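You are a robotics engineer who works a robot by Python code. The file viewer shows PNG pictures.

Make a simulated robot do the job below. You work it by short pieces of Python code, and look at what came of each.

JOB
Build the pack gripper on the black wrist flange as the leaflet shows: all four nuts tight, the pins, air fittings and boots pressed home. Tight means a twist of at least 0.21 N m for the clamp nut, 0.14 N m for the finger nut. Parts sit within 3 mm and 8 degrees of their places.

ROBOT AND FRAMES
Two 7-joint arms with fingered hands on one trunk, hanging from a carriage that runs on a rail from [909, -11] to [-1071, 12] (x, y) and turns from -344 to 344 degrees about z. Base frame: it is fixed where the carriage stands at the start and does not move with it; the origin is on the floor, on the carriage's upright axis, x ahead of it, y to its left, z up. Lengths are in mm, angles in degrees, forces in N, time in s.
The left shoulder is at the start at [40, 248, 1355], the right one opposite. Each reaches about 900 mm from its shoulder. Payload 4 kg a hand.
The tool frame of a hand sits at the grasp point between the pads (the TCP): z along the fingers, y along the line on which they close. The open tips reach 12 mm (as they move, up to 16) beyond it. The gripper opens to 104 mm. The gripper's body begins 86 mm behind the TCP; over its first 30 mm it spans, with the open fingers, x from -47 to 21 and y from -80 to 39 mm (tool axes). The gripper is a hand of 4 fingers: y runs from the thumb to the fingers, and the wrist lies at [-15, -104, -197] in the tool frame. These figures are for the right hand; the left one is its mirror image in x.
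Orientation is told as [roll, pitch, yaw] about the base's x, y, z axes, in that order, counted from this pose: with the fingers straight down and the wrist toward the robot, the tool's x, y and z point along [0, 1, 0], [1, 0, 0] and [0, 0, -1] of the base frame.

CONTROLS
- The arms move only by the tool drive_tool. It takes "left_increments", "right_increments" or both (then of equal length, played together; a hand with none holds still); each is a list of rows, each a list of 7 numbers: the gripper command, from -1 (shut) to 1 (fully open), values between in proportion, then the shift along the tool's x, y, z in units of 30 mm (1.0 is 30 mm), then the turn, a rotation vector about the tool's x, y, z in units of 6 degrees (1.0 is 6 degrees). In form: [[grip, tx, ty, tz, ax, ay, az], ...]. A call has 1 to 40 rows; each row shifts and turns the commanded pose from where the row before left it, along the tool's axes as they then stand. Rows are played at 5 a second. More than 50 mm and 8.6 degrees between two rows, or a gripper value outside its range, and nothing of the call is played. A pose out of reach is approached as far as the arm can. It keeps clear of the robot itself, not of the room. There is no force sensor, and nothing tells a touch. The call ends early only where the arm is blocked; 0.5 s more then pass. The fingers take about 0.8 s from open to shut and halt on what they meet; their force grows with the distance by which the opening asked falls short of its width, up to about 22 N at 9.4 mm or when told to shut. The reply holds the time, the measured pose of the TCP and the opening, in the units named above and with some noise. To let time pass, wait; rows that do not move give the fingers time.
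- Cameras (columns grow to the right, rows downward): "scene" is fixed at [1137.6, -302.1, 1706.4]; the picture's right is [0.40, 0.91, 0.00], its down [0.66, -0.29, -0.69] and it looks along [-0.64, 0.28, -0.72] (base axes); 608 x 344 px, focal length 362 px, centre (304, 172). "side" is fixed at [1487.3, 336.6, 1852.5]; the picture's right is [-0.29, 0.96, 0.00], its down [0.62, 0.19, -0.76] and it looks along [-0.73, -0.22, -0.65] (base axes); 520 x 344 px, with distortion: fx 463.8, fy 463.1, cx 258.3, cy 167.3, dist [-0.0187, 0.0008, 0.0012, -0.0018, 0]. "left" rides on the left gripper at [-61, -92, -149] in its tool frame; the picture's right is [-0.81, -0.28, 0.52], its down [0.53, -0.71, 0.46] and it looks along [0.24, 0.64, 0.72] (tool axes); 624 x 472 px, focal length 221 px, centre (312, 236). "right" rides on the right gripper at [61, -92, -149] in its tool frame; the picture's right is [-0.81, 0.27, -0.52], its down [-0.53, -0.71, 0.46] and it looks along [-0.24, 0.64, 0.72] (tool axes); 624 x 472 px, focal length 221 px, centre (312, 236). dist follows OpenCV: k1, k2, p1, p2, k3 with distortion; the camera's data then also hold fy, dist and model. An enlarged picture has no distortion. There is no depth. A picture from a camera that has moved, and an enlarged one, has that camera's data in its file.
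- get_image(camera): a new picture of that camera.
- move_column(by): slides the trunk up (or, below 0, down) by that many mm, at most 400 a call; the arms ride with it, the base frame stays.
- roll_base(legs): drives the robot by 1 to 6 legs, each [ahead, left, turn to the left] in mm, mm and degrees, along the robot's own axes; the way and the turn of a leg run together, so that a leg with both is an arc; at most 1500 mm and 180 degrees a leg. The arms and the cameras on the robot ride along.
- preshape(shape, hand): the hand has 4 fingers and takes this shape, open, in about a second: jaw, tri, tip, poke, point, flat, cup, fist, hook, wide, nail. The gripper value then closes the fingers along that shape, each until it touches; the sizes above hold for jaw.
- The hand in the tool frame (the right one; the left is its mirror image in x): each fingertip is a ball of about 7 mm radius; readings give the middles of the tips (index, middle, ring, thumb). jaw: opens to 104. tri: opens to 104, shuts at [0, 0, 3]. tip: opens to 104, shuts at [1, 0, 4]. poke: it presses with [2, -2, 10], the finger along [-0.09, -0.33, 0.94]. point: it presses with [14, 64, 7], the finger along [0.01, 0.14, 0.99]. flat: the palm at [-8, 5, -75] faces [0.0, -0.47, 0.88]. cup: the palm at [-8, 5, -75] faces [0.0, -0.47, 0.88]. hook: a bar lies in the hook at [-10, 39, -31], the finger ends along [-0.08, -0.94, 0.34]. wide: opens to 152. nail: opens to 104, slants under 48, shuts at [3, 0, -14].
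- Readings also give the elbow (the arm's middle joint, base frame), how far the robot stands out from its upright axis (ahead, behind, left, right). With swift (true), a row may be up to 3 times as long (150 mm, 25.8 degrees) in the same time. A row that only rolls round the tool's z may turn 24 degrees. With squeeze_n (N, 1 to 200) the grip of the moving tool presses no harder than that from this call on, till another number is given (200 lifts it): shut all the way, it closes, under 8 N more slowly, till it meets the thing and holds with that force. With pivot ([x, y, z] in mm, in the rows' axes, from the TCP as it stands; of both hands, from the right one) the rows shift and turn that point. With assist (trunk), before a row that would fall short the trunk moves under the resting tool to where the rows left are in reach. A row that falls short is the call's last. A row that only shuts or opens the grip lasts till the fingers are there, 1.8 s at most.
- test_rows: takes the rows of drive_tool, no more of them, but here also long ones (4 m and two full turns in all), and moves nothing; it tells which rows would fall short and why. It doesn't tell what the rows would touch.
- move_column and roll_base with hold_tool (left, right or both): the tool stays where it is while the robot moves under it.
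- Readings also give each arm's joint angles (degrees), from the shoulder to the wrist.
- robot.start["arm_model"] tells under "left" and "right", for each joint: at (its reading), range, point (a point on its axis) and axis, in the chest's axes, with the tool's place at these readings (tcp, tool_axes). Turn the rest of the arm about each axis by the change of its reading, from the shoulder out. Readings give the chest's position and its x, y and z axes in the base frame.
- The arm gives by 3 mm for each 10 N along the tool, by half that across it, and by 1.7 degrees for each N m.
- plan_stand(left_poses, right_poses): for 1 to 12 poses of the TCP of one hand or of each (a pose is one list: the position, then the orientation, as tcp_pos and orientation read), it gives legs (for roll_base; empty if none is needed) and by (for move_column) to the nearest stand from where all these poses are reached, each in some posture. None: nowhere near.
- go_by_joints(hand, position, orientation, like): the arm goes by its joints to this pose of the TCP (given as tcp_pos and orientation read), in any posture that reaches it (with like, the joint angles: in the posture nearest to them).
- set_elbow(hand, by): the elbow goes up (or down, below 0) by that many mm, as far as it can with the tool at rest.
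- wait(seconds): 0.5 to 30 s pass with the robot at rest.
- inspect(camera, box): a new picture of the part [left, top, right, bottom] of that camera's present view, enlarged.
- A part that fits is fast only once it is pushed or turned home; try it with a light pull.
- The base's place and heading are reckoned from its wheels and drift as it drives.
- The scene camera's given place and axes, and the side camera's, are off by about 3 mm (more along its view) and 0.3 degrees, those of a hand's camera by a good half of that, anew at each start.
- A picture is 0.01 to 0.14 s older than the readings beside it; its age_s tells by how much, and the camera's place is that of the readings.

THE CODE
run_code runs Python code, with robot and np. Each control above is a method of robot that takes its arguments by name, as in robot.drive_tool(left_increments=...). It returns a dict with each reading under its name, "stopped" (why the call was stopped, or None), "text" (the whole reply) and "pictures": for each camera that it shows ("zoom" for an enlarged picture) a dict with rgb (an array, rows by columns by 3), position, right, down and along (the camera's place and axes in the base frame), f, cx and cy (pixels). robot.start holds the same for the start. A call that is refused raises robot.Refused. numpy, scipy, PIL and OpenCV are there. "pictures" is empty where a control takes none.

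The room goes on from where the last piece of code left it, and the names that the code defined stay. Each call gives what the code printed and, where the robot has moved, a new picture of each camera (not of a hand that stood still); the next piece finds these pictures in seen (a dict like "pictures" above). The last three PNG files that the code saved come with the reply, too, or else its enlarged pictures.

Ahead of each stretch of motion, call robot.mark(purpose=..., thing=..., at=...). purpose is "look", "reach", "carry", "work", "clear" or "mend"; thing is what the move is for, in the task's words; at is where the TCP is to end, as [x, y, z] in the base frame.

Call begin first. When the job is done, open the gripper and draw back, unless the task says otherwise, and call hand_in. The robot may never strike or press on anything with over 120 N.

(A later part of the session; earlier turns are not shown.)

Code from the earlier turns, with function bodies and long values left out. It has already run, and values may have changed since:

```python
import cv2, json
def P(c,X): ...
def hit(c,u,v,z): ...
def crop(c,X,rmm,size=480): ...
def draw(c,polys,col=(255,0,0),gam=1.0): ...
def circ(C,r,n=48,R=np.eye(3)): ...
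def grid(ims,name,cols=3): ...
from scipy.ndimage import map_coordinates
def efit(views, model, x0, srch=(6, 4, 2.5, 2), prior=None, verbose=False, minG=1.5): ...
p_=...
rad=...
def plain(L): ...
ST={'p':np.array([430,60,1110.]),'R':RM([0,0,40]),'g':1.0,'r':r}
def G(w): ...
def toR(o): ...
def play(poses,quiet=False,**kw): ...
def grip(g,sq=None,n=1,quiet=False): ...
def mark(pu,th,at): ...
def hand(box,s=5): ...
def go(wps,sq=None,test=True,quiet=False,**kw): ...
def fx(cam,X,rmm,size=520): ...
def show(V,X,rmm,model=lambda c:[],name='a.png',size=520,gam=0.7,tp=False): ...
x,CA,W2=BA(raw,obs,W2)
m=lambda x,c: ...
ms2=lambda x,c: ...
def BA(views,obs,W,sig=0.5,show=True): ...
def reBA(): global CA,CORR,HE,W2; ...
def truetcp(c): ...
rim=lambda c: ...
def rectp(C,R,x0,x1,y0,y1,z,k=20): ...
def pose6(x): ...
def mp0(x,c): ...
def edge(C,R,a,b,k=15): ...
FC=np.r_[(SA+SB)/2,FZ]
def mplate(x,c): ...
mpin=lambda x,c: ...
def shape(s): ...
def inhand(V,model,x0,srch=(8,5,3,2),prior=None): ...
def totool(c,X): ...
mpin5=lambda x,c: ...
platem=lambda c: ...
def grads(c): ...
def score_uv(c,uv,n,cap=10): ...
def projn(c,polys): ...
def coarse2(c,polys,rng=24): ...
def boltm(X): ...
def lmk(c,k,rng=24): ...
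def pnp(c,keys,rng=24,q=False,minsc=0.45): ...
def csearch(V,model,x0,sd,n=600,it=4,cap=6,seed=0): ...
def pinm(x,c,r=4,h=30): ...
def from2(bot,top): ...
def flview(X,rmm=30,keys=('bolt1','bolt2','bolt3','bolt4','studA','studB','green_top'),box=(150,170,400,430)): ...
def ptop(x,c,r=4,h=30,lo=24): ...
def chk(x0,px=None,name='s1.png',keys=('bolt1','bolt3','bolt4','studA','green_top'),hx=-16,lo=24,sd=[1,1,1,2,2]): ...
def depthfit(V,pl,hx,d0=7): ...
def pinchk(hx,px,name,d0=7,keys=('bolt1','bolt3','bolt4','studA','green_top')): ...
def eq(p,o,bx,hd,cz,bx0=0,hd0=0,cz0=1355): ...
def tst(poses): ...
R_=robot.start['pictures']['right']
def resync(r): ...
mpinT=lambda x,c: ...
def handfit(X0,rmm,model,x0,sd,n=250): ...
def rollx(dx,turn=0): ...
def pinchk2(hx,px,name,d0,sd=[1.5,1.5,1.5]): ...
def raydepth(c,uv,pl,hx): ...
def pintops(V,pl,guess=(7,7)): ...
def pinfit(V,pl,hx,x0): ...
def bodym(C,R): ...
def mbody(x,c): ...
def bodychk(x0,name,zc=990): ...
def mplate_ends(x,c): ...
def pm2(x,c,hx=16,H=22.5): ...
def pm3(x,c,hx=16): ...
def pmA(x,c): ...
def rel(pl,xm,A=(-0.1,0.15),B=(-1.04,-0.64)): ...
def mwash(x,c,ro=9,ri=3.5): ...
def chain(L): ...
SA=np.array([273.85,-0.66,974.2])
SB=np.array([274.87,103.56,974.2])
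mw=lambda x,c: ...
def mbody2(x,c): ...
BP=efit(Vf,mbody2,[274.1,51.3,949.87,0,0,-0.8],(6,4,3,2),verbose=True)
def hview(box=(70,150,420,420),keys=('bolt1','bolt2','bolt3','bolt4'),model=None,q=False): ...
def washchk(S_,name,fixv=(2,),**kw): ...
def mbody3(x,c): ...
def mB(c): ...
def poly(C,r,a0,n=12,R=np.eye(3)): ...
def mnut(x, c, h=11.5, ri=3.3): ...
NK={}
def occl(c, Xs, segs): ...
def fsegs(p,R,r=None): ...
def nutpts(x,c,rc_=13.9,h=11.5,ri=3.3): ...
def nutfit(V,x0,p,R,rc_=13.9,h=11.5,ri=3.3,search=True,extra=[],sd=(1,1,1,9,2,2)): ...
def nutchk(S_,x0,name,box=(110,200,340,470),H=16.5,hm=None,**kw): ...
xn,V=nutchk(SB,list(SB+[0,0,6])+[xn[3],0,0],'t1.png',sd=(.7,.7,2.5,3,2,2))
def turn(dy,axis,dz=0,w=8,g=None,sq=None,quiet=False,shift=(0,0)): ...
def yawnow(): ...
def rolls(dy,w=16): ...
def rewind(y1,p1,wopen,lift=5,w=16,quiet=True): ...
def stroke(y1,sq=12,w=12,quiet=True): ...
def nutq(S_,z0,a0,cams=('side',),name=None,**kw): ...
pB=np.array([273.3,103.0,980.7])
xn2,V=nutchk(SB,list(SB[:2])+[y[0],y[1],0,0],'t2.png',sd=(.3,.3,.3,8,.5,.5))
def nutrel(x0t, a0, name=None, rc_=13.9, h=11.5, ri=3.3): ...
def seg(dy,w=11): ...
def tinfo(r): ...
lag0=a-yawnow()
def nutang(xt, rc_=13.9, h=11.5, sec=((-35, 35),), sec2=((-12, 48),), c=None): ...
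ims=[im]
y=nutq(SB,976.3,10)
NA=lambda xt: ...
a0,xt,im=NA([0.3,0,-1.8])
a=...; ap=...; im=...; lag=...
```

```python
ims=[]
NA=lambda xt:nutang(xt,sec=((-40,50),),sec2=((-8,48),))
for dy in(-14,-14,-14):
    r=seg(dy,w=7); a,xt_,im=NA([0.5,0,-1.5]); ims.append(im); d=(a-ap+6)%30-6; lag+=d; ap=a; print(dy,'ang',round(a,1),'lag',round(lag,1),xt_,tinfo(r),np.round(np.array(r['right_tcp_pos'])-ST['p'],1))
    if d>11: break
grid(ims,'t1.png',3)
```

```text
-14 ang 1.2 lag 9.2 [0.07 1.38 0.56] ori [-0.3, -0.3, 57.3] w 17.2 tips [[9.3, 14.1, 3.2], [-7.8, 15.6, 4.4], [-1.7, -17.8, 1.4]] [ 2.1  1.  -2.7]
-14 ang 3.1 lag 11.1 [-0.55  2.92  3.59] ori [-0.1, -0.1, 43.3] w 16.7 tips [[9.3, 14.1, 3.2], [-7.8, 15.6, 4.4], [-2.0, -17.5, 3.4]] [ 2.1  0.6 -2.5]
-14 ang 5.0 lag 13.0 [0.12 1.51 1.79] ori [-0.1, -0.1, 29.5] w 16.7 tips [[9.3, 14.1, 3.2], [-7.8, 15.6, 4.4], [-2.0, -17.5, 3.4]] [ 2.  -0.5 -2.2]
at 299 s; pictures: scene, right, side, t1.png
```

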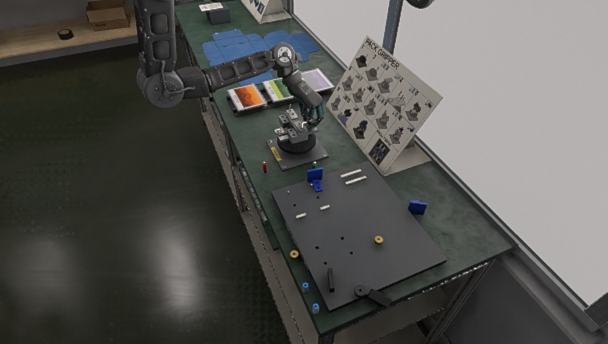

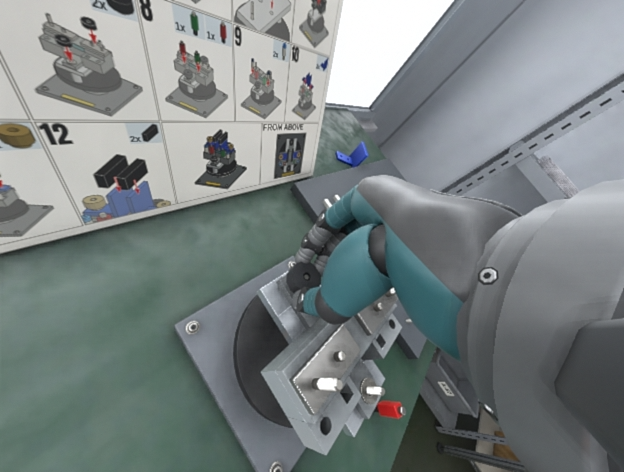

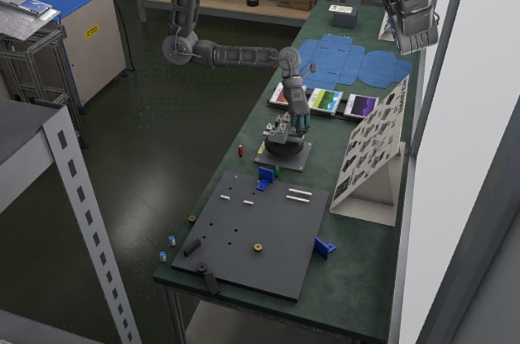

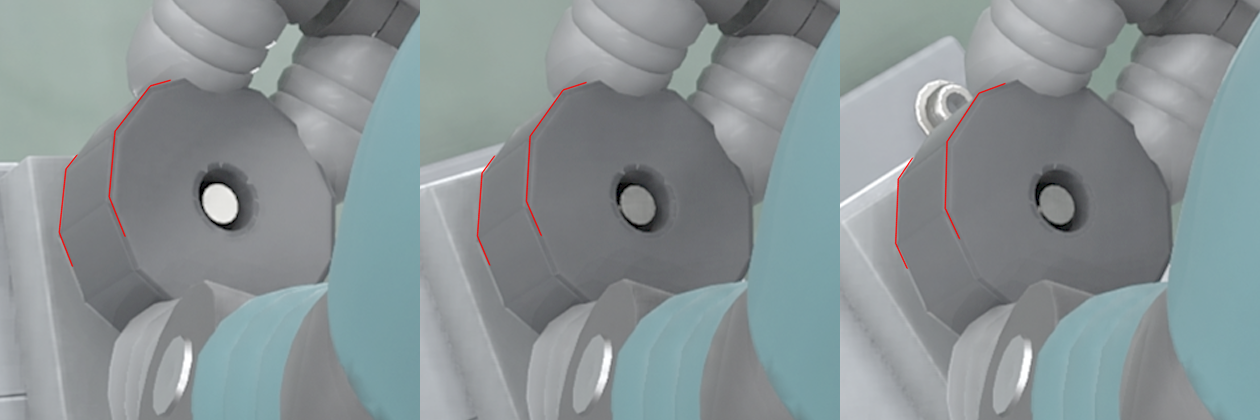

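```python
ims=[]
for dy in(-18,-18):
    r=seg(dy,w=9); a,xt_,im=NA([0.3,0.8,-0.5]); ims.append(im); d=(a-ap+6)%30-6; lag+=d; ap=a; print(dy,'ang',round(a,1),'lag',round(lag,1),xt_,tinfo(r),np.round(np.array(r['right_tcp_pos'])-ST['p'],1))
    if d>14: break
grid(ims,'t2.png',3)
```

```text
-18 ang 9.0 lag 17.0 [-0.56  2.97  3.81] ori [-0.2, -0.3, 11.6] w 16.7 tips [[9.3, 14.1, 3.2], [-7.8, 15.6, 4.4], [-2.0, -17.5, 3.4]] [ 1.8  0.8 -3.3]
-18 ang 20.8 lag 28.8 [ 2.58 -3.45 -4.32] ori [0.3, -0.4, -7.2] w 10.8 tips [[8.1, 9.1, 2.5], [-7.5, 11.3, 2.8], [14.0, 4.9, -4.9]] [ 9.   4.1 -2.3]
at 301 s; pictures: scene, right, side, t2.png
```

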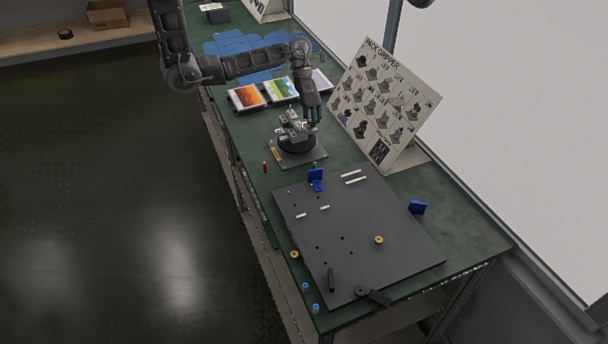

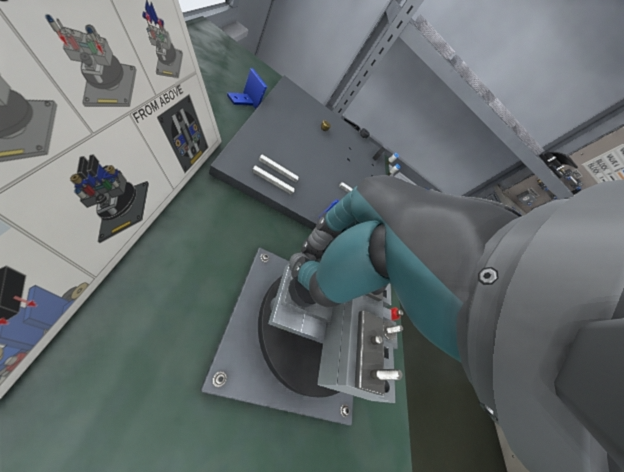

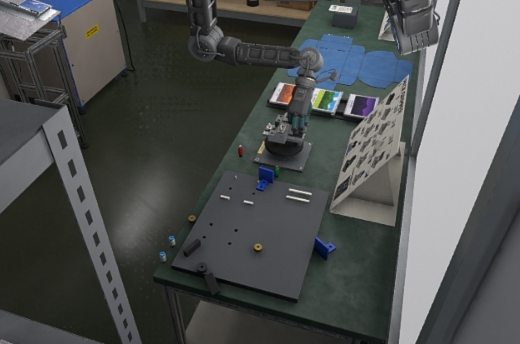

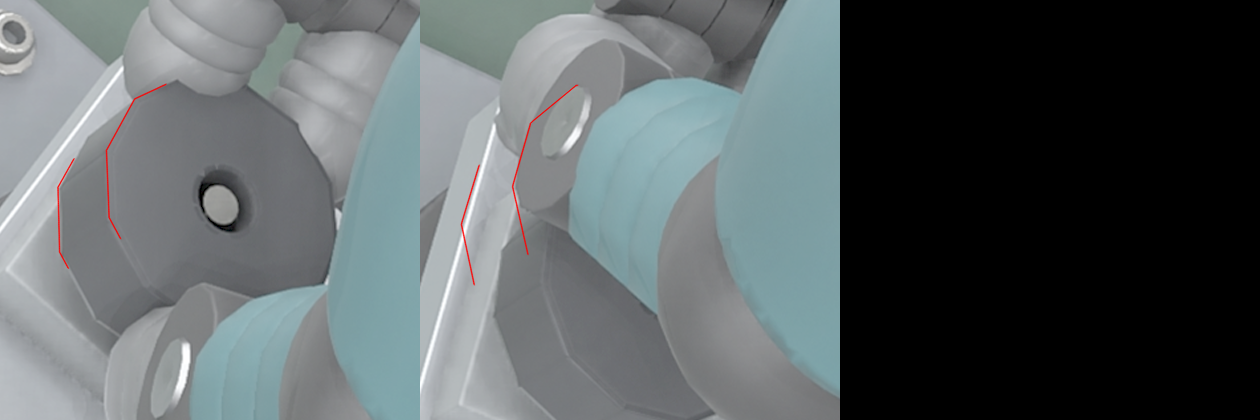

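```python
K2=NK['nutK2'][:3]; W2['nutK2']=K2.copy()
p=ST['p'].copy()
mark('clear','clamp nut',p+[0,0,35])
play([(p+[0,0,2],ST['R'],G(36)),(p+[0,0,8],ST['R'],G(40))],quiet=True,squeeze_n=200)
go([(p+[3,4,36],0,G(44))],v=16)
print(tst([(np.array([450,100,1010.]),toR(0)),(K2+[0,0,50],toR(-4.6)),(K2+[0,0,-1],toR(-4.6))]))
y=nutq(SB,976.0,10,name='t1.png')
```

```text
t 303.1 tcp [279.3, 108.8, 1011.2] [0.2, -0.1, -0.3] err [ 2.8  1.6 -1.8] w 43.8 | q [-7.6, 8.4, -77.1, 109.1, -43.2, -97.6, 85.0] elbow [180.2, -258.6, 1184.4]
   tips [[8.5, 29.3, 4.2], [-8.9, 28.7, 2.4], [-25.8, -7.5, -55.3], [-0.2, -30.1, 2.3]] chest [111.2, -1.7, 1506.6] stopped: None
right hand would fall short: row 3 (row 3: the arm is stretched; short by 17.0 mm and 0.0 degrees; the last pose is in reach with the trunk moved by -150.0 mm; with assist the robot looks for a place from which the rows are in reach)
nut z,ang [976.18  21.24]
at 303 s; pictures: scene, right, side, t1.png
```

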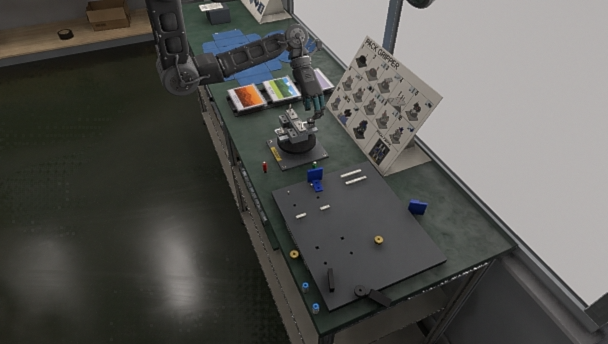

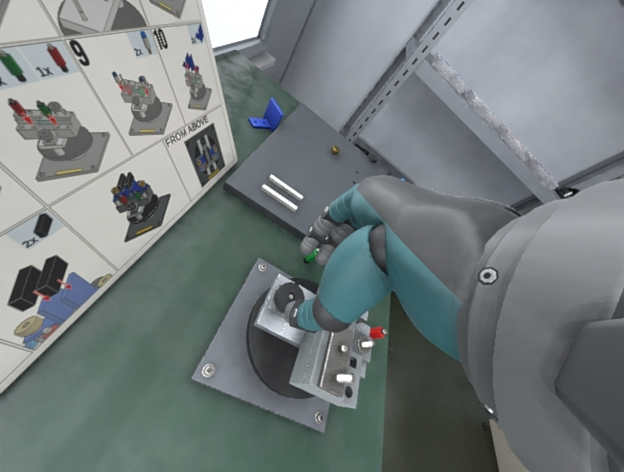

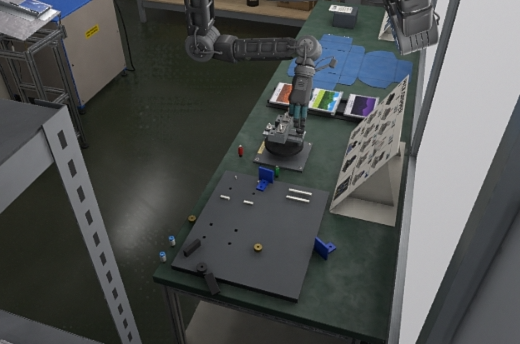

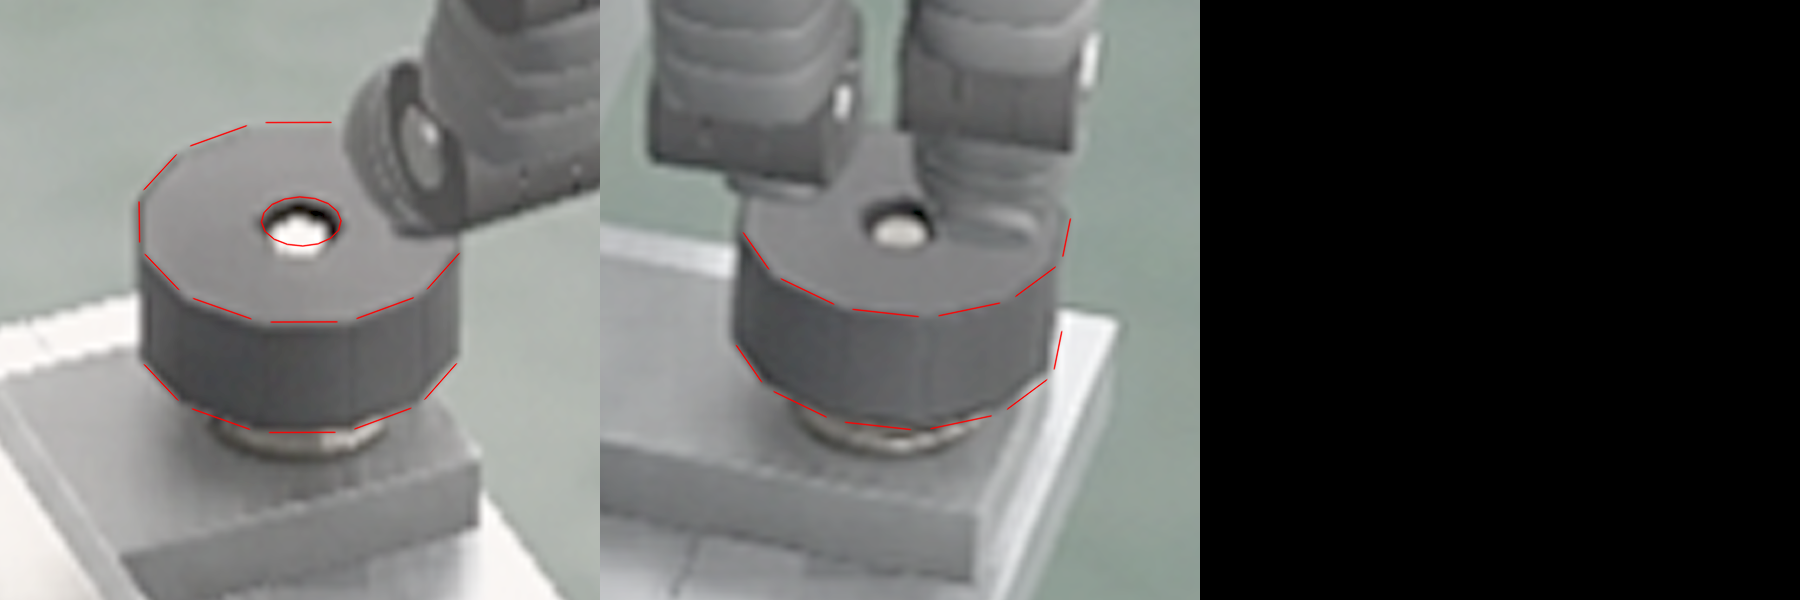

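```python
yk=-4.6
mark('reach','clamp nut',K2+[0,0,15])
go([([420,100,1015],0,G(60)),(K2+[-3,-1,118],yk,G(80))],v=40,quiet=True)
shape('tip')
r=robot.move_column(by=-78); resync(r)
go([(K2+[-2.5,-1,17],yk,G(38))],v=14)
X=K2+[0,0,2]
V=[pnp(hand([100,110,440,420],6),('hole3','hole4','br2')),fx('scene',X,45),fx('side',X,45)]
p_,R_=truetcp(V[0]); xn,mdl=nutfit(V,list(K2)+[10.4,0,0],p_,R_,sd=(.5,.5,.3,3,.5,.5));print(xn)
print('true',p_,'cmd',ST['p'],'nut in tool',totool(V[0],xn[:3]))
show(V,X,40,lambda c:mdl(xn,c),name='t2.png',tp=True,size=600,gam=0.55)
```

```text
t 307.8 tcp [822.2, -21.5, 1011.7] [0.1, 0.0, -4.5] err [ 0.5 -1.  -1.1] w 92.7 | q [38.3, 12.9, -39.5, 57.7, 3.7, -58.6, 52.1] elbow [434.8, -231.8, 1269.2]
   tips [[1.2, 58.1, 1.9], [-8.8, -3.4, -43.3], [-25.8, -7.5, -55.3], [-0.2, -59.0, 2.4]] chest [110.6, -0.2, 1506.7] stopped: None
ridden cmd [823.13 -21.35 935.8 ] [ 0.   0.  -4.6]
t 309.4 tcp [823.4, -22.2, 935.1] [0.1, -0.1, -4.5] err [ 0.1 -0.4 -0.4] w 99.0 | q [38.4, 12.9, -39.6, 57.5, 3.7, -58.5, 52.1] elbow [434.5, -228.7, 1194.7]
   tips [[0.2, 57.9, 2.1], [-8.9, -3.7, -47.2], [-25.8, -7.5, -55.3], [-0.3, -60.3, 1.9]] chest [112.0, -1.1, 1429.7] stopped: None
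   base [111.7, 0.7, 14.2] stands out [752.0, 94.0, 378.0, 382.0] left elbow [362.5, 382.4, 1306.9]
t 310.4 tcp [820.3, -21.3, 910.1] [0.1, 0.0, -4.5] err [-1.9 -0.8 -1.7] w 45.6 | q [38.4, 11.1, -40.0, 52.4, 2.3, -54.5, 53.2] elbow [433.7, -221.4, 1193.0]
   tips [[0.4, 28.5, 3.7], [-8.9, -3.7, -47.2], [-25.8, -7.5, -55.3], [0.4, -29.8, 3.2]] chest [111.8, -1.1, 1429.7] stopped: None
Traceback (most recent call last):
  File "code140", line 8, in <module>
    V=[pnp(hand([100,110,440,420],6),('hole3','hole4','br2')),fx('scene',X,45),fx('side',X,45)]
       ~~~^^^^^^^^^^^^^^^^^^^^^^^^^^^^^^^^^^^^^^^^^^^^^^^^^^^
  File "code50", line 31, in pnp
    so=least_squares(lambda y:np.r_[(P(handcam(c,HE,y),Xs)-U).ravel()/0.8,y/np.array(SIGP)],np.zeros(6),loss='soft_l1',f_scale=1.5)
  File "code50", line 31, in <lambda>
    so=least_squares(lambda y:np.r_[(P(handcam(c,HE,y),Xs)-U).ravel()/0.8,y/np.array(SIGP)],np.zeros(6),loss='soft_l1',f_scale=1.5)
                                     ~^^^^^^^^^^^^^^^^^^^^
  File "code2", line 5, in P
    X=np.asarray(X,float); d=X-np.asarray(c['position'])
                             ~^~~~~~~~~~~~~~~~~~~~~~~~~~
ValueError: operands could not be broadcast together with shapes (0,) (3,)
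at 311 s; pictures: scene, right, left, side, 2060_zoom.png, 2061_zoom.png, 2062_zoom.png
```

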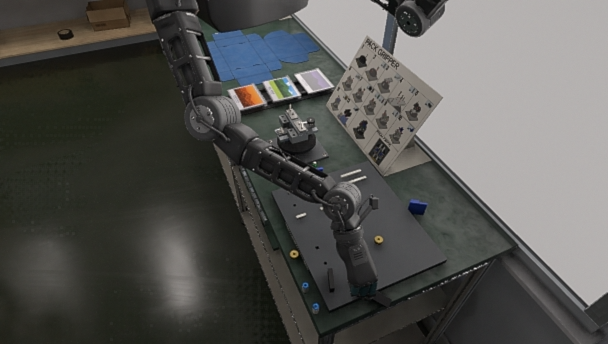

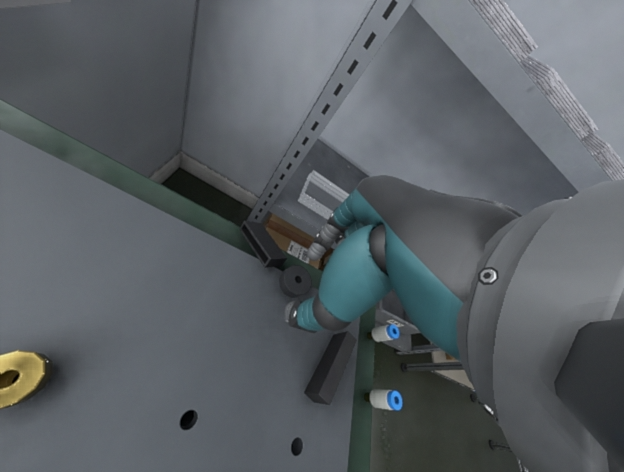

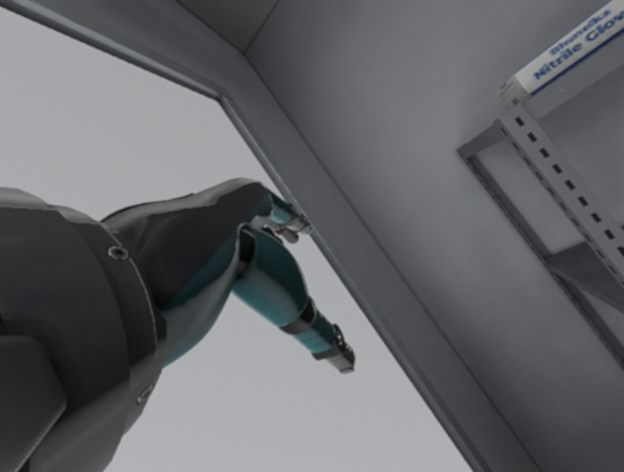

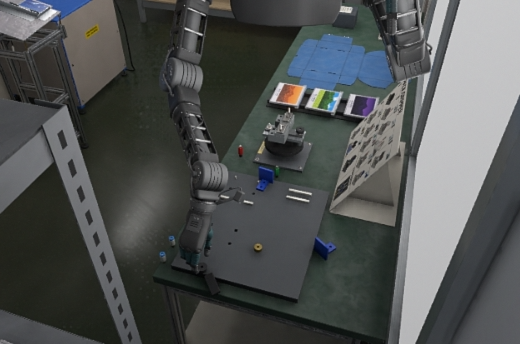

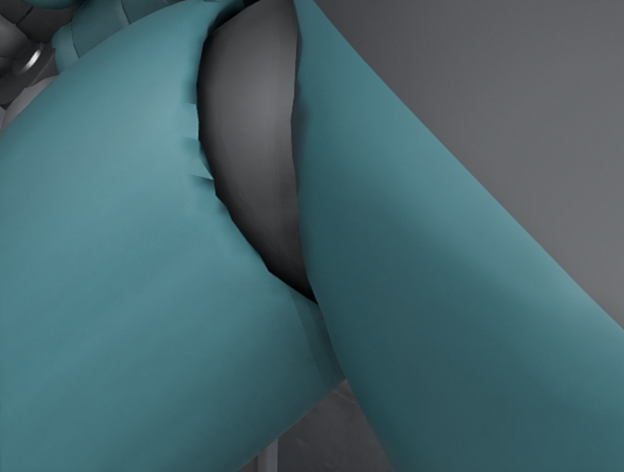

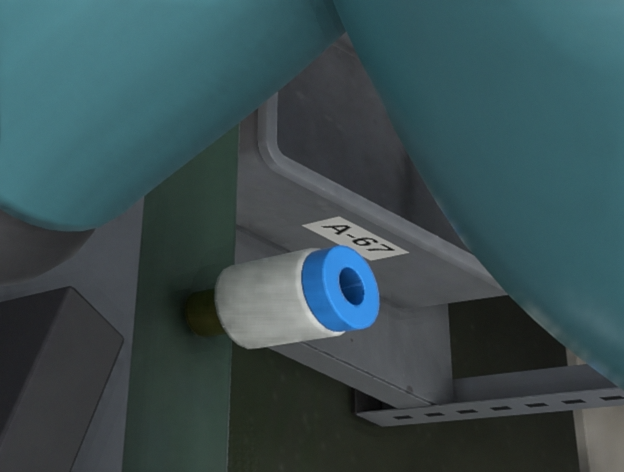

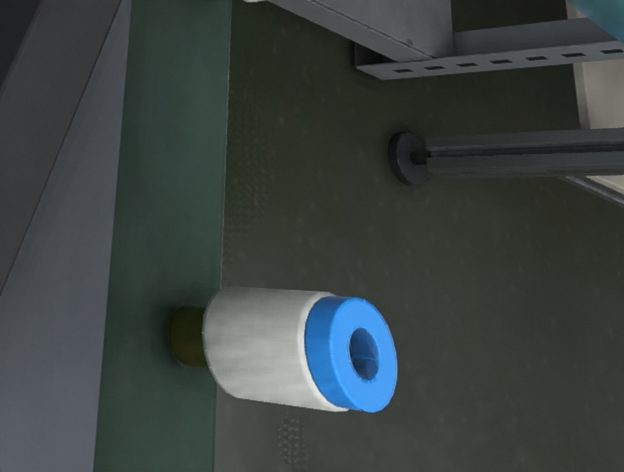

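```python
rad['fit1']=2.4;rad['fit2']=2.4
cK=pnp(hand([150,190,440,470],6),('hole3','hole4','fit1','fit2'),rng=30)
V=[cK,fx('scene',X,45),fx('side',X,45)]
p_,R_=truetcp(V[0]); xn,mdl=nutfit(V[:1],list(K2)+[10.4,0,0],p_,R_,sd=(.5,.5,.3,3,.1,.1));print(xn)
Xh=hit(cK,*P(cK,xn[:3]),K2[2]); print('true',p_,'cmd',ST['p'],'nut in tool',totool(V[0],Xh),totool(V[0],K2))
CA['K2']=cK
grid([draw(crop(cK,K2+[10,8,-5],42,900),plain(mdl(xn,cK)),gam=0.5),draw(crop(cK,[770,-70,890],42,900),[],gam=0.5)],'t1.png',2)
```

```text
pnp [-0.16  0.7  -0.59  0.02 -0.03  0.17] {'hole3': ([-0.2, -0.4], 0.46), 'hole4': ([-0.1, 0.6], 0.58), 'fit1': ([-0.6, -2.5], 0.62), 'fit2': ([1.2, 0.5], 0.68)}
n 63 med 0.28
[824.7  -19.6  893.62  10.08  -1.3   -1.19]
true [821.3  -20.46 910.16] cmd [822.23 -20.45 911.8 ] nut in tool [ 1.49  2.62 15.37] [ 1.22  3.32 15.37]
at 311 s; pictures: t1.png
```

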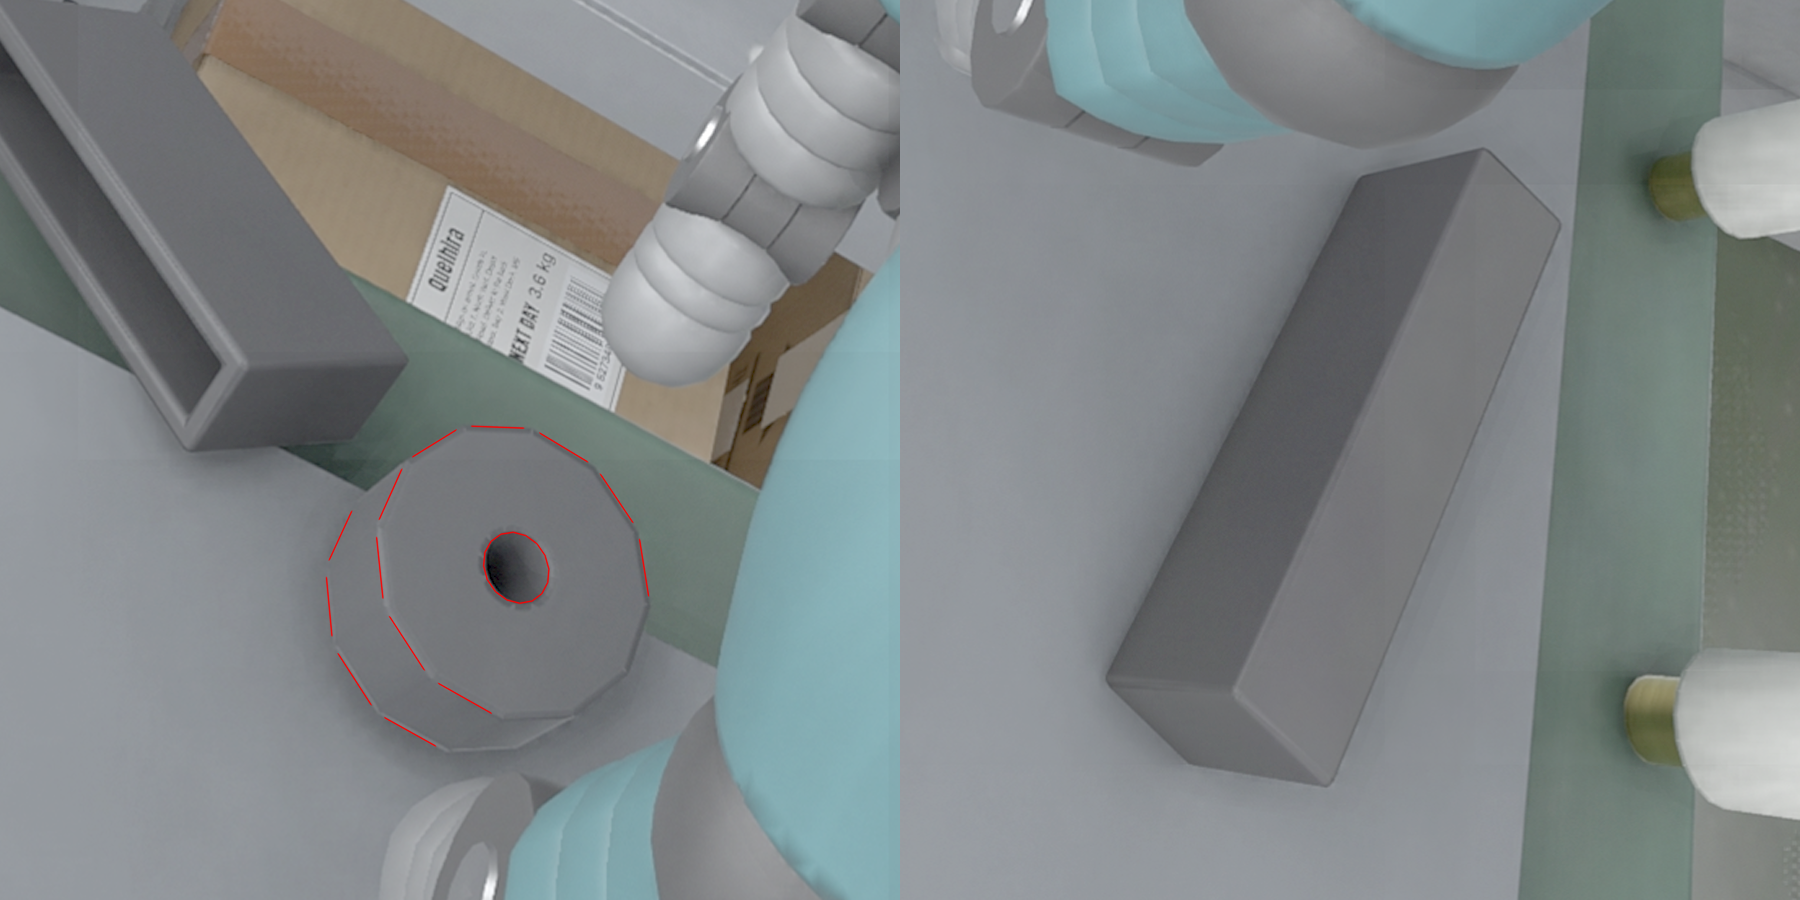

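```python
p=ST['p']+ST['R']@np.array([0.7,3.3,17.6])
go([(p+[0,0,7],None,G(35)),(p,None,G(33))],v=7,blend=3)
cK=pnp(hand([150,190,440,470],6),('hole3','hole4','fit1','fit2'),rng=30)
p_,R_=truetcp(cK); xn,mdl=nutfit([cK],list(K2)+[10.4,0,0],p_,R_,sd=(.5,.5,.3,3,.1,.1));print(xn)
Xh=hit(cK,*P(cK,xn[:3]),K2[2]); print('true',p_,'cmd',ST['p'],'nut in tool',totool(cK,Xh),totool(cK,K2))
show([cK,fx('side',K2,40)],K2,32,lambda c:mdl(xn,cK),name='t2.png',tp=True,size=600,gam=0.55)
```

```text
t 311.8 tcp [825.0, -20.1, 893.3] [0.1, 0.0, -4.5] err [-0.6 -0.1 -0.9] w 34.2 | q [39.7, 9.2, -40.2, 46.3, 1.5, -50.6, 53.6] elbow [435.3, -207.3, 1196.5]
   tips [[0.6, 24.0, 3.7], [-8.9, -2.4, -47.4], [-24.8, -6.8, -55.0], [-0.5, -23.4, 2.4]] chest [111.9, -1.1, 1429.7] stopped: None
pnp [-0.13  0.14 -0.65  0.03 -0.01  0.16] {'hole4': ([-0.0, 0.3], 0.51), 'fit1': ([-0.6, -3.0], 0.61), 'fit2': ([0.6, 0.4], 0.64)}
n 49 med 0.21
[824.55 -19.57 894.08  10.17  -1.6   -1.82]
true [824.8  -19.69 892.92] cmd [825.57 -20.02 894.2 ] nut in tool [ 0.39 -0.71 -1.88] [ 0.23 -0.09 -1.88]
at 312 s; pictures: scene, right, side, t2.png
```

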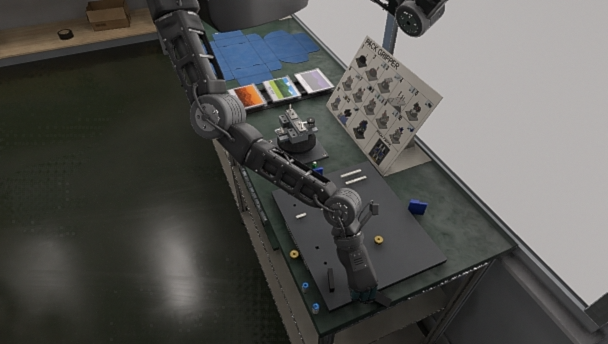

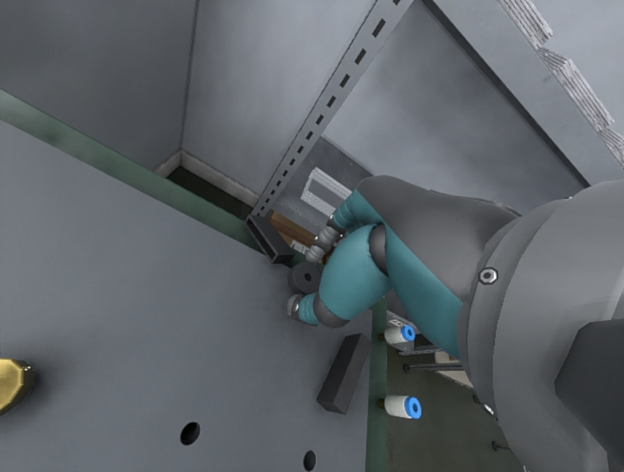

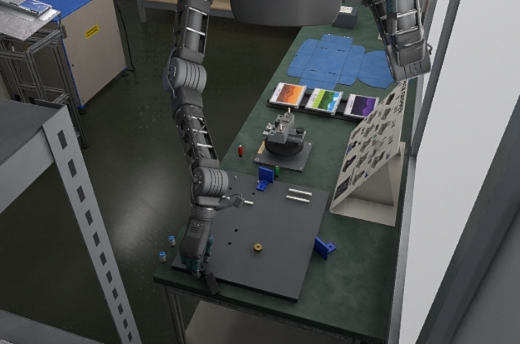

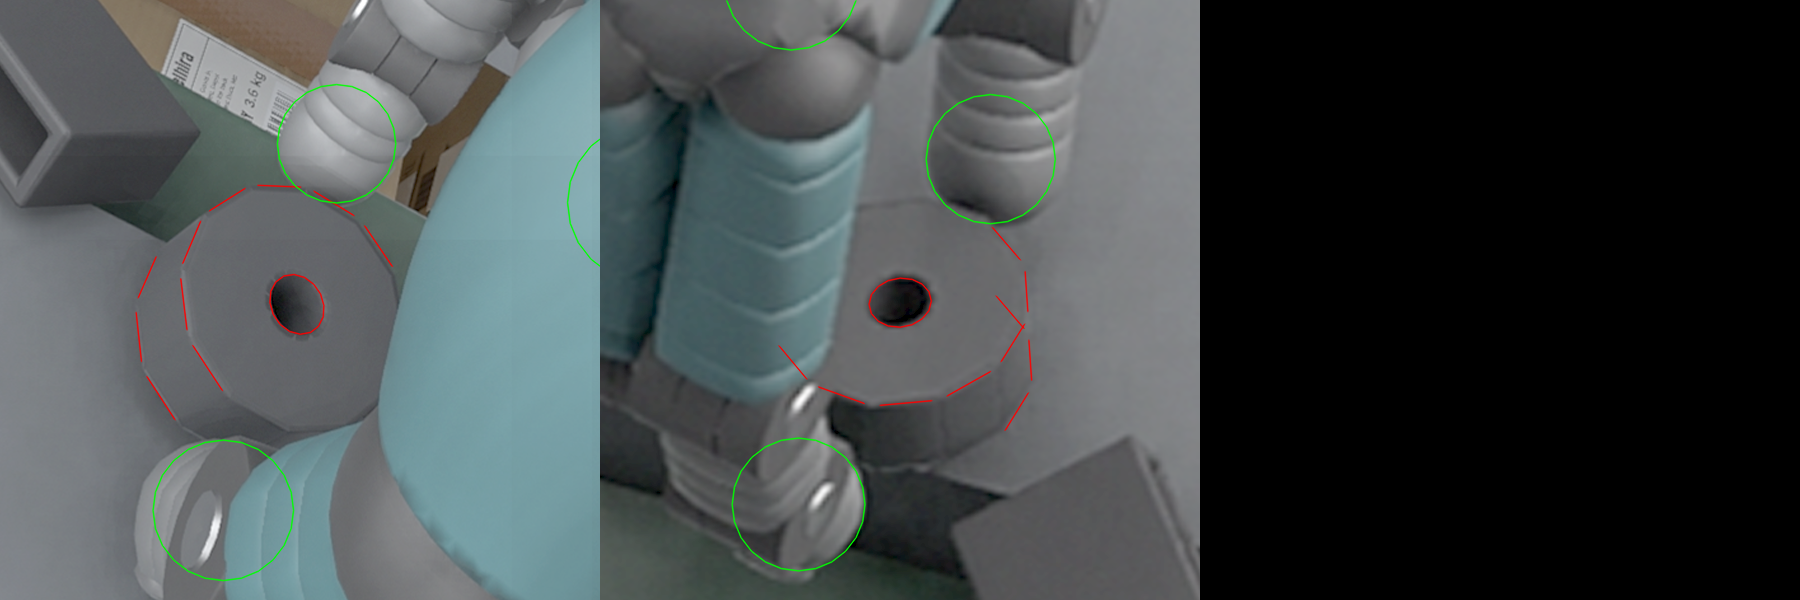

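```python
grip(-1,8)
p0=ST['p'].copy(); mark('carry','clamp nut',SA+[0,0,22])
go([(p0+[-1,0,25],None)],v=10)
cK=pnp(hand([150,190,440,470],6),('hole3','hole4','fit1','fit2'),rng=30)
p_,R_=truetcp(cK); X=p_+R_@[0.4,-0.7,-1.9]; V=[cK,fx('side',X,40)]
xn,mdl=nutfit(V,list(X)+[10.4,0,0],p_,R_,sd=(.7,.7,.7,3,3,3));print(xn,totool(cK,xn[:3]))
show(V,X,30,lambda c:mdl(xn,c),name='t1.png',size=600,gam=0.55)
```

```text
t 313.3 tcp [825.4, -20.0, 893.6] [0.1, 0.0, -4.5] err [-0.2  0.  -0.6] w 21.7 | q [39.8, 9.1, -40.2, 46.2, 1.5, -50.6, 53.6] elbow [434.6, -209.0, 1197.0]
   tips [[-0.2, 17.3, 4.0], [-9.2, -3.6, -53.2], [-24.4, -7.4, -61.3], [-0.2, -18.1, 2.8]] chest [111.9, -1.1, 1429.7] stopped: None
t 314.5 tcp [822.8, -20.4, 918.0] [0.1, 0.0, -4.5] err [-1.8 -0.4 -1.2] w 21.6 | q [38.5, 11.3, -39.4, 53.5, 2.4, -55.7, 52.5] elbow [434.3, -220.8, 1194.2]
   tips [[-0.2, 17.3, 4.0], [-8.6, -4.2, -58.0], [-25.2, -4.7, -65.1], [-0.2, -18.1, 2.8]] chest [111.9, -1.1, 1429.7] stopped: None
pnp [-0.04  0.27 -0.42  0.02 -0.03  0.2 ] {'hole3': ([-0.1, -0.5], 0.47), 'hole4': ([-0.1, 0.7], 0.57), 'fit1': ([-0.6, -1.1], 0.67), 'fit2': ([1.4, 0.7], 0.68)}
n 92 med 0.35
[823.14 -19.41 919.51   8.16  -2.07  -0.44] [ 0.2   0.06 -1.5 ]
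at 315 s; pictures: scene, right, side, t1.png
```

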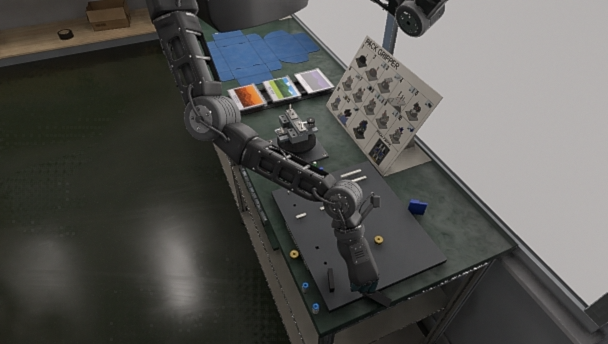

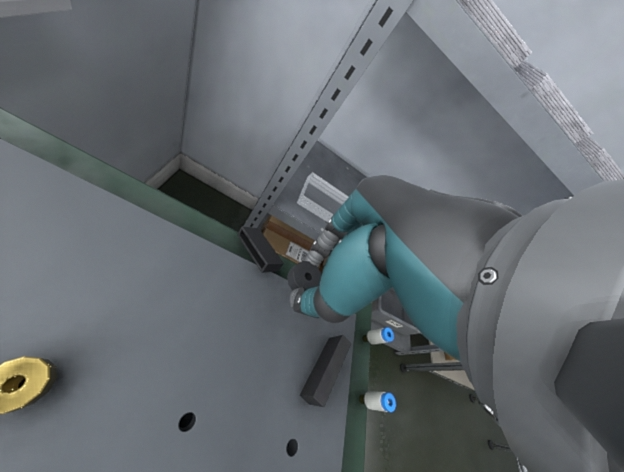

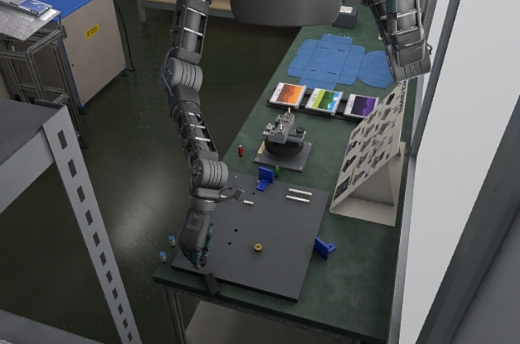

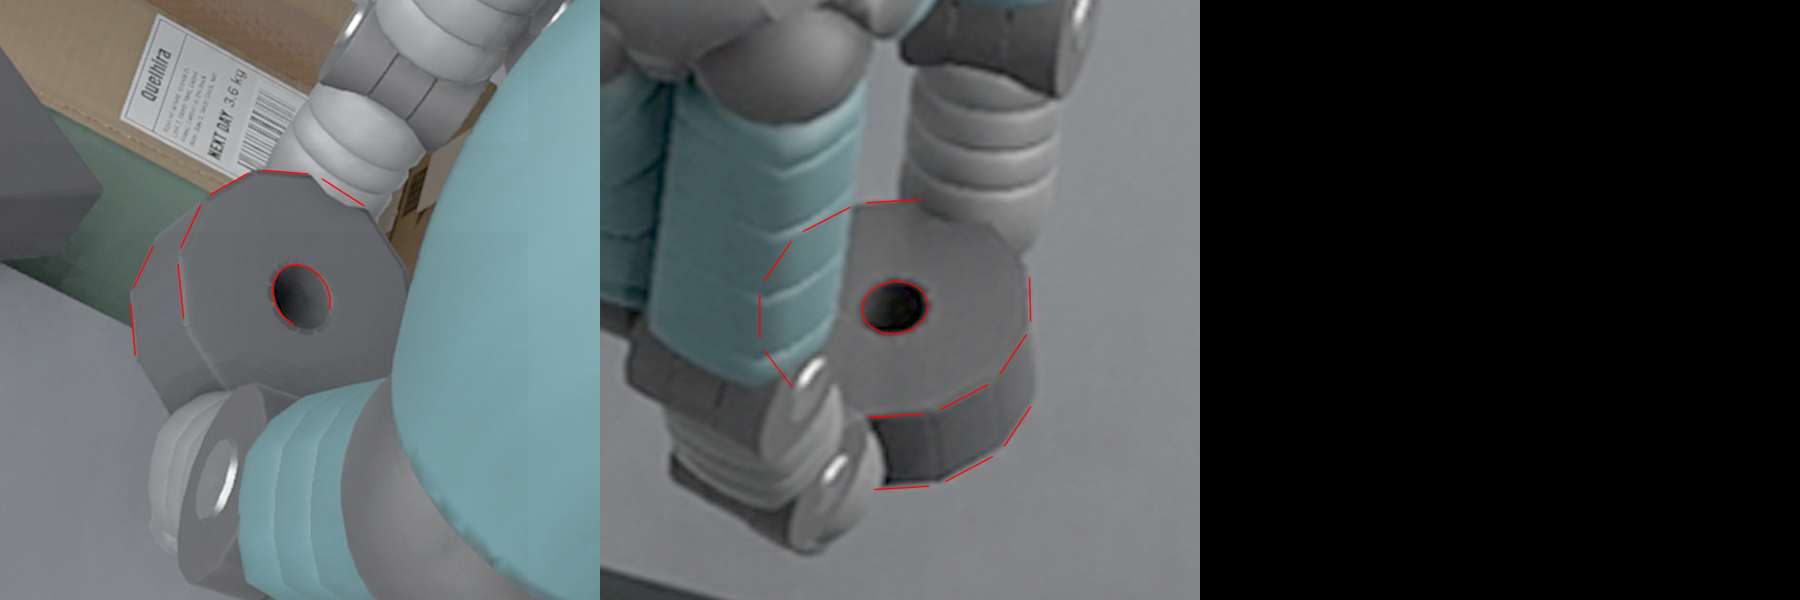

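```python
nt=np.array([0.2,-0.3,-1.7]); ya=12
p=SA+[0,0,16.5+5]-toR(ya)@nt+[-1.5,-1.6,3.4]
mark('carry','clamp nut',p)
go([(ST['p']+[-40,0,50],yk),([450,-20,1003],5),(p+[14,-2,10],ya),(p,ya)],v=38,blend=40)
def mA(c):
    C,R=pose6(BP)
    return [rectp(C,R,-59.8,-8.2,-10.8,10.8,42,12),rectp(C,R,8.2,59.8,-10.8,10.8,42,12),(C+np.array([[-60,-17,26],[-60,-38,26],[-25,-38,26]])@R.T,12),circ(C+R@np.array([-51,-28,26]),4.33,20,R),circ(C+R@np.array([51,-28,26]),4.33,20,R),rectp(C,R,-31.34,-22.66,-32.34,-23.66,26,5),rectp(C,R,22.66,31.34,-32.34,-23.66,26,5),(C+np.array([[-25,17,36],[-60,17,36],[-60,-17,36]])@R.T,12)]
Xb=np.array([FC[0],FC[1],975]);Vf=[fx('scene',Xb,90),fx('side',Xb,90)]
BP=efit(Vf,lambda x,c:mbody2(x,c)[1:],BP,(6,4,3,2),verbose=True);print(BP)
X=np.array(ST['r']['right_tcp_pos'])+ST['R']@nt
xn,V=nutchk(SA,list(X)+[(9.5+ya-yk)%30,0,0],'t2.png',box=(70,150,400,420),hm=mA)
```

```text
t 318.4 tcp [271.9, 0.4, 995.1] [0.1, -0.4, 11.8] err [-0.8  2.8 -2.3] w 21.8 | q [-14.5, 31.0, -76.6, 136.1, -44.3, -93.5, 73.6] elbow [181.1, -388.8, 1144.1]
   tips [[-0.2, 17.3, 4.0], [-8.6, -4.2, -58.0], [-25.2, -4.7, -65.1], [-0.2, -18.1, 2.8]] chest [110.2, -0.9, 1427.8] stopped: None
n 478 med 0.18
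[273.72  50.45 949.48  -0.65   0.06  -1.2 ]
hview [-0.95  0.75  0.2  -0.51  0.05  0.07] ['bolt3', 'bolt4'] 0.23
n 95 med 0.48
nut [271.39   1.2  995.53  24.82  -1.74  -1.15] tool [ 0.12  0.47 -0.74] bottom rel stud [-2.13  1.36  4.84] true [270.96   0.98 994.79] cmd [272.69  -2.39 997.4 ]
at 318 s; pictures: scene, right, side, t2.png
```

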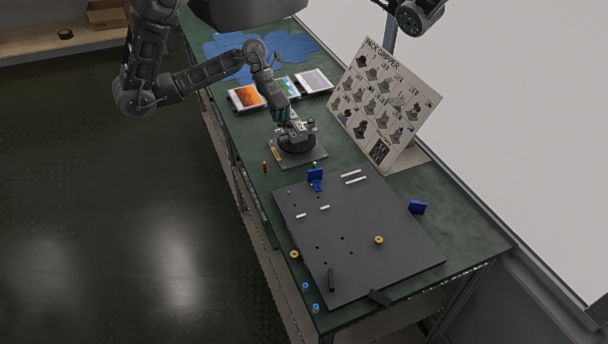

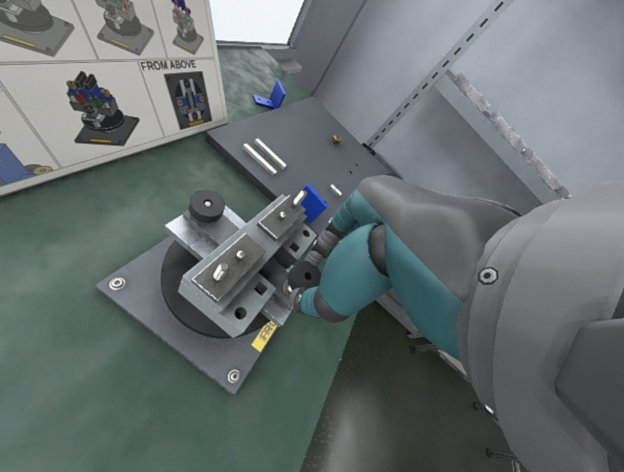

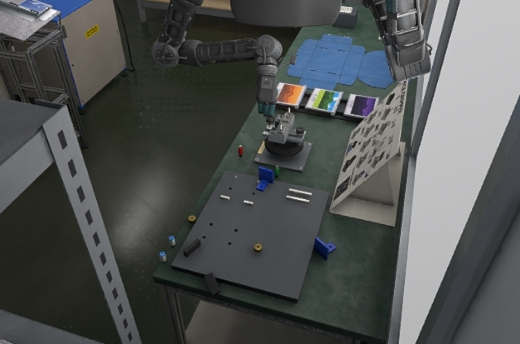

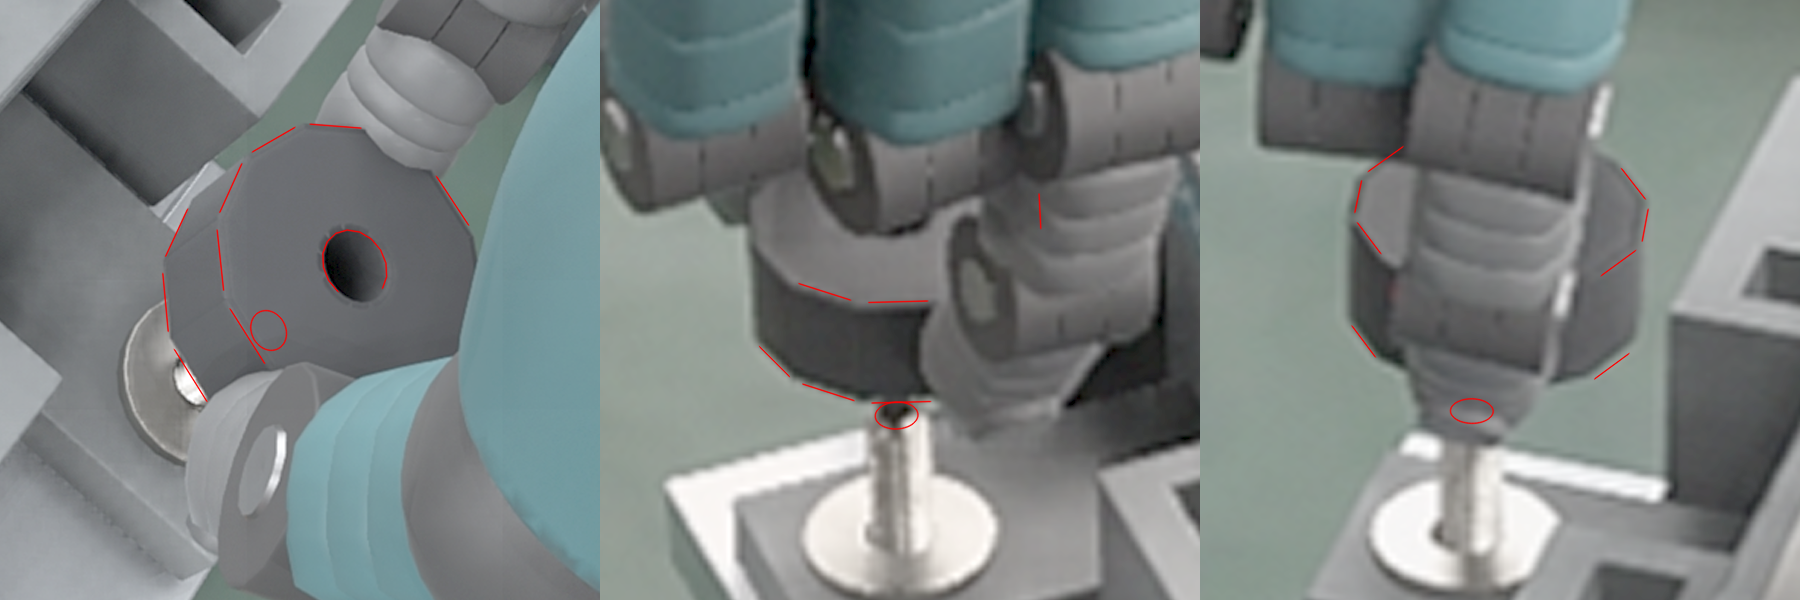

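```python
y3=efit(Vf,lambda y,c:mbody2([y[0],y[1],y[3],0,0,y[2]],c)[1:],[273.8,50.9,-1.1,949.8],(6,4,3,2),verbose=True);print(y3)
BP=np.array([y3[0],y3[1],y3[3],0,0,y3[2]])
xn,V=nutchk(SA,xn,'t1.png',box=(70,150,400,420),hm=mA)
Cb,Rb=pose6(BP); show(V[:1]+Vf,Xb,80,lambda c:bodym(Cb,Rb),name='t3.png',size=660)
```

```text
n 478 med 0.3
[273.84  50.83  -1.28 949.74]
hview [-0.92  0.67 -0.04 -0.03 -0.01 -0.01] ['bolt3', 'bolt4'] 0.24
n 93 med 0.43
nut [271.31   1.16 995.49  24.53  -1.39  -1.19] tool [ 0.19  0.36 -0.94] bottom rel stud [-2.2   1.42  4.79] true [271.     0.9  994.55] cmd [272.69  -2.39 997.4 ]
at 318 s; pictures: t1.png, t3.png
```

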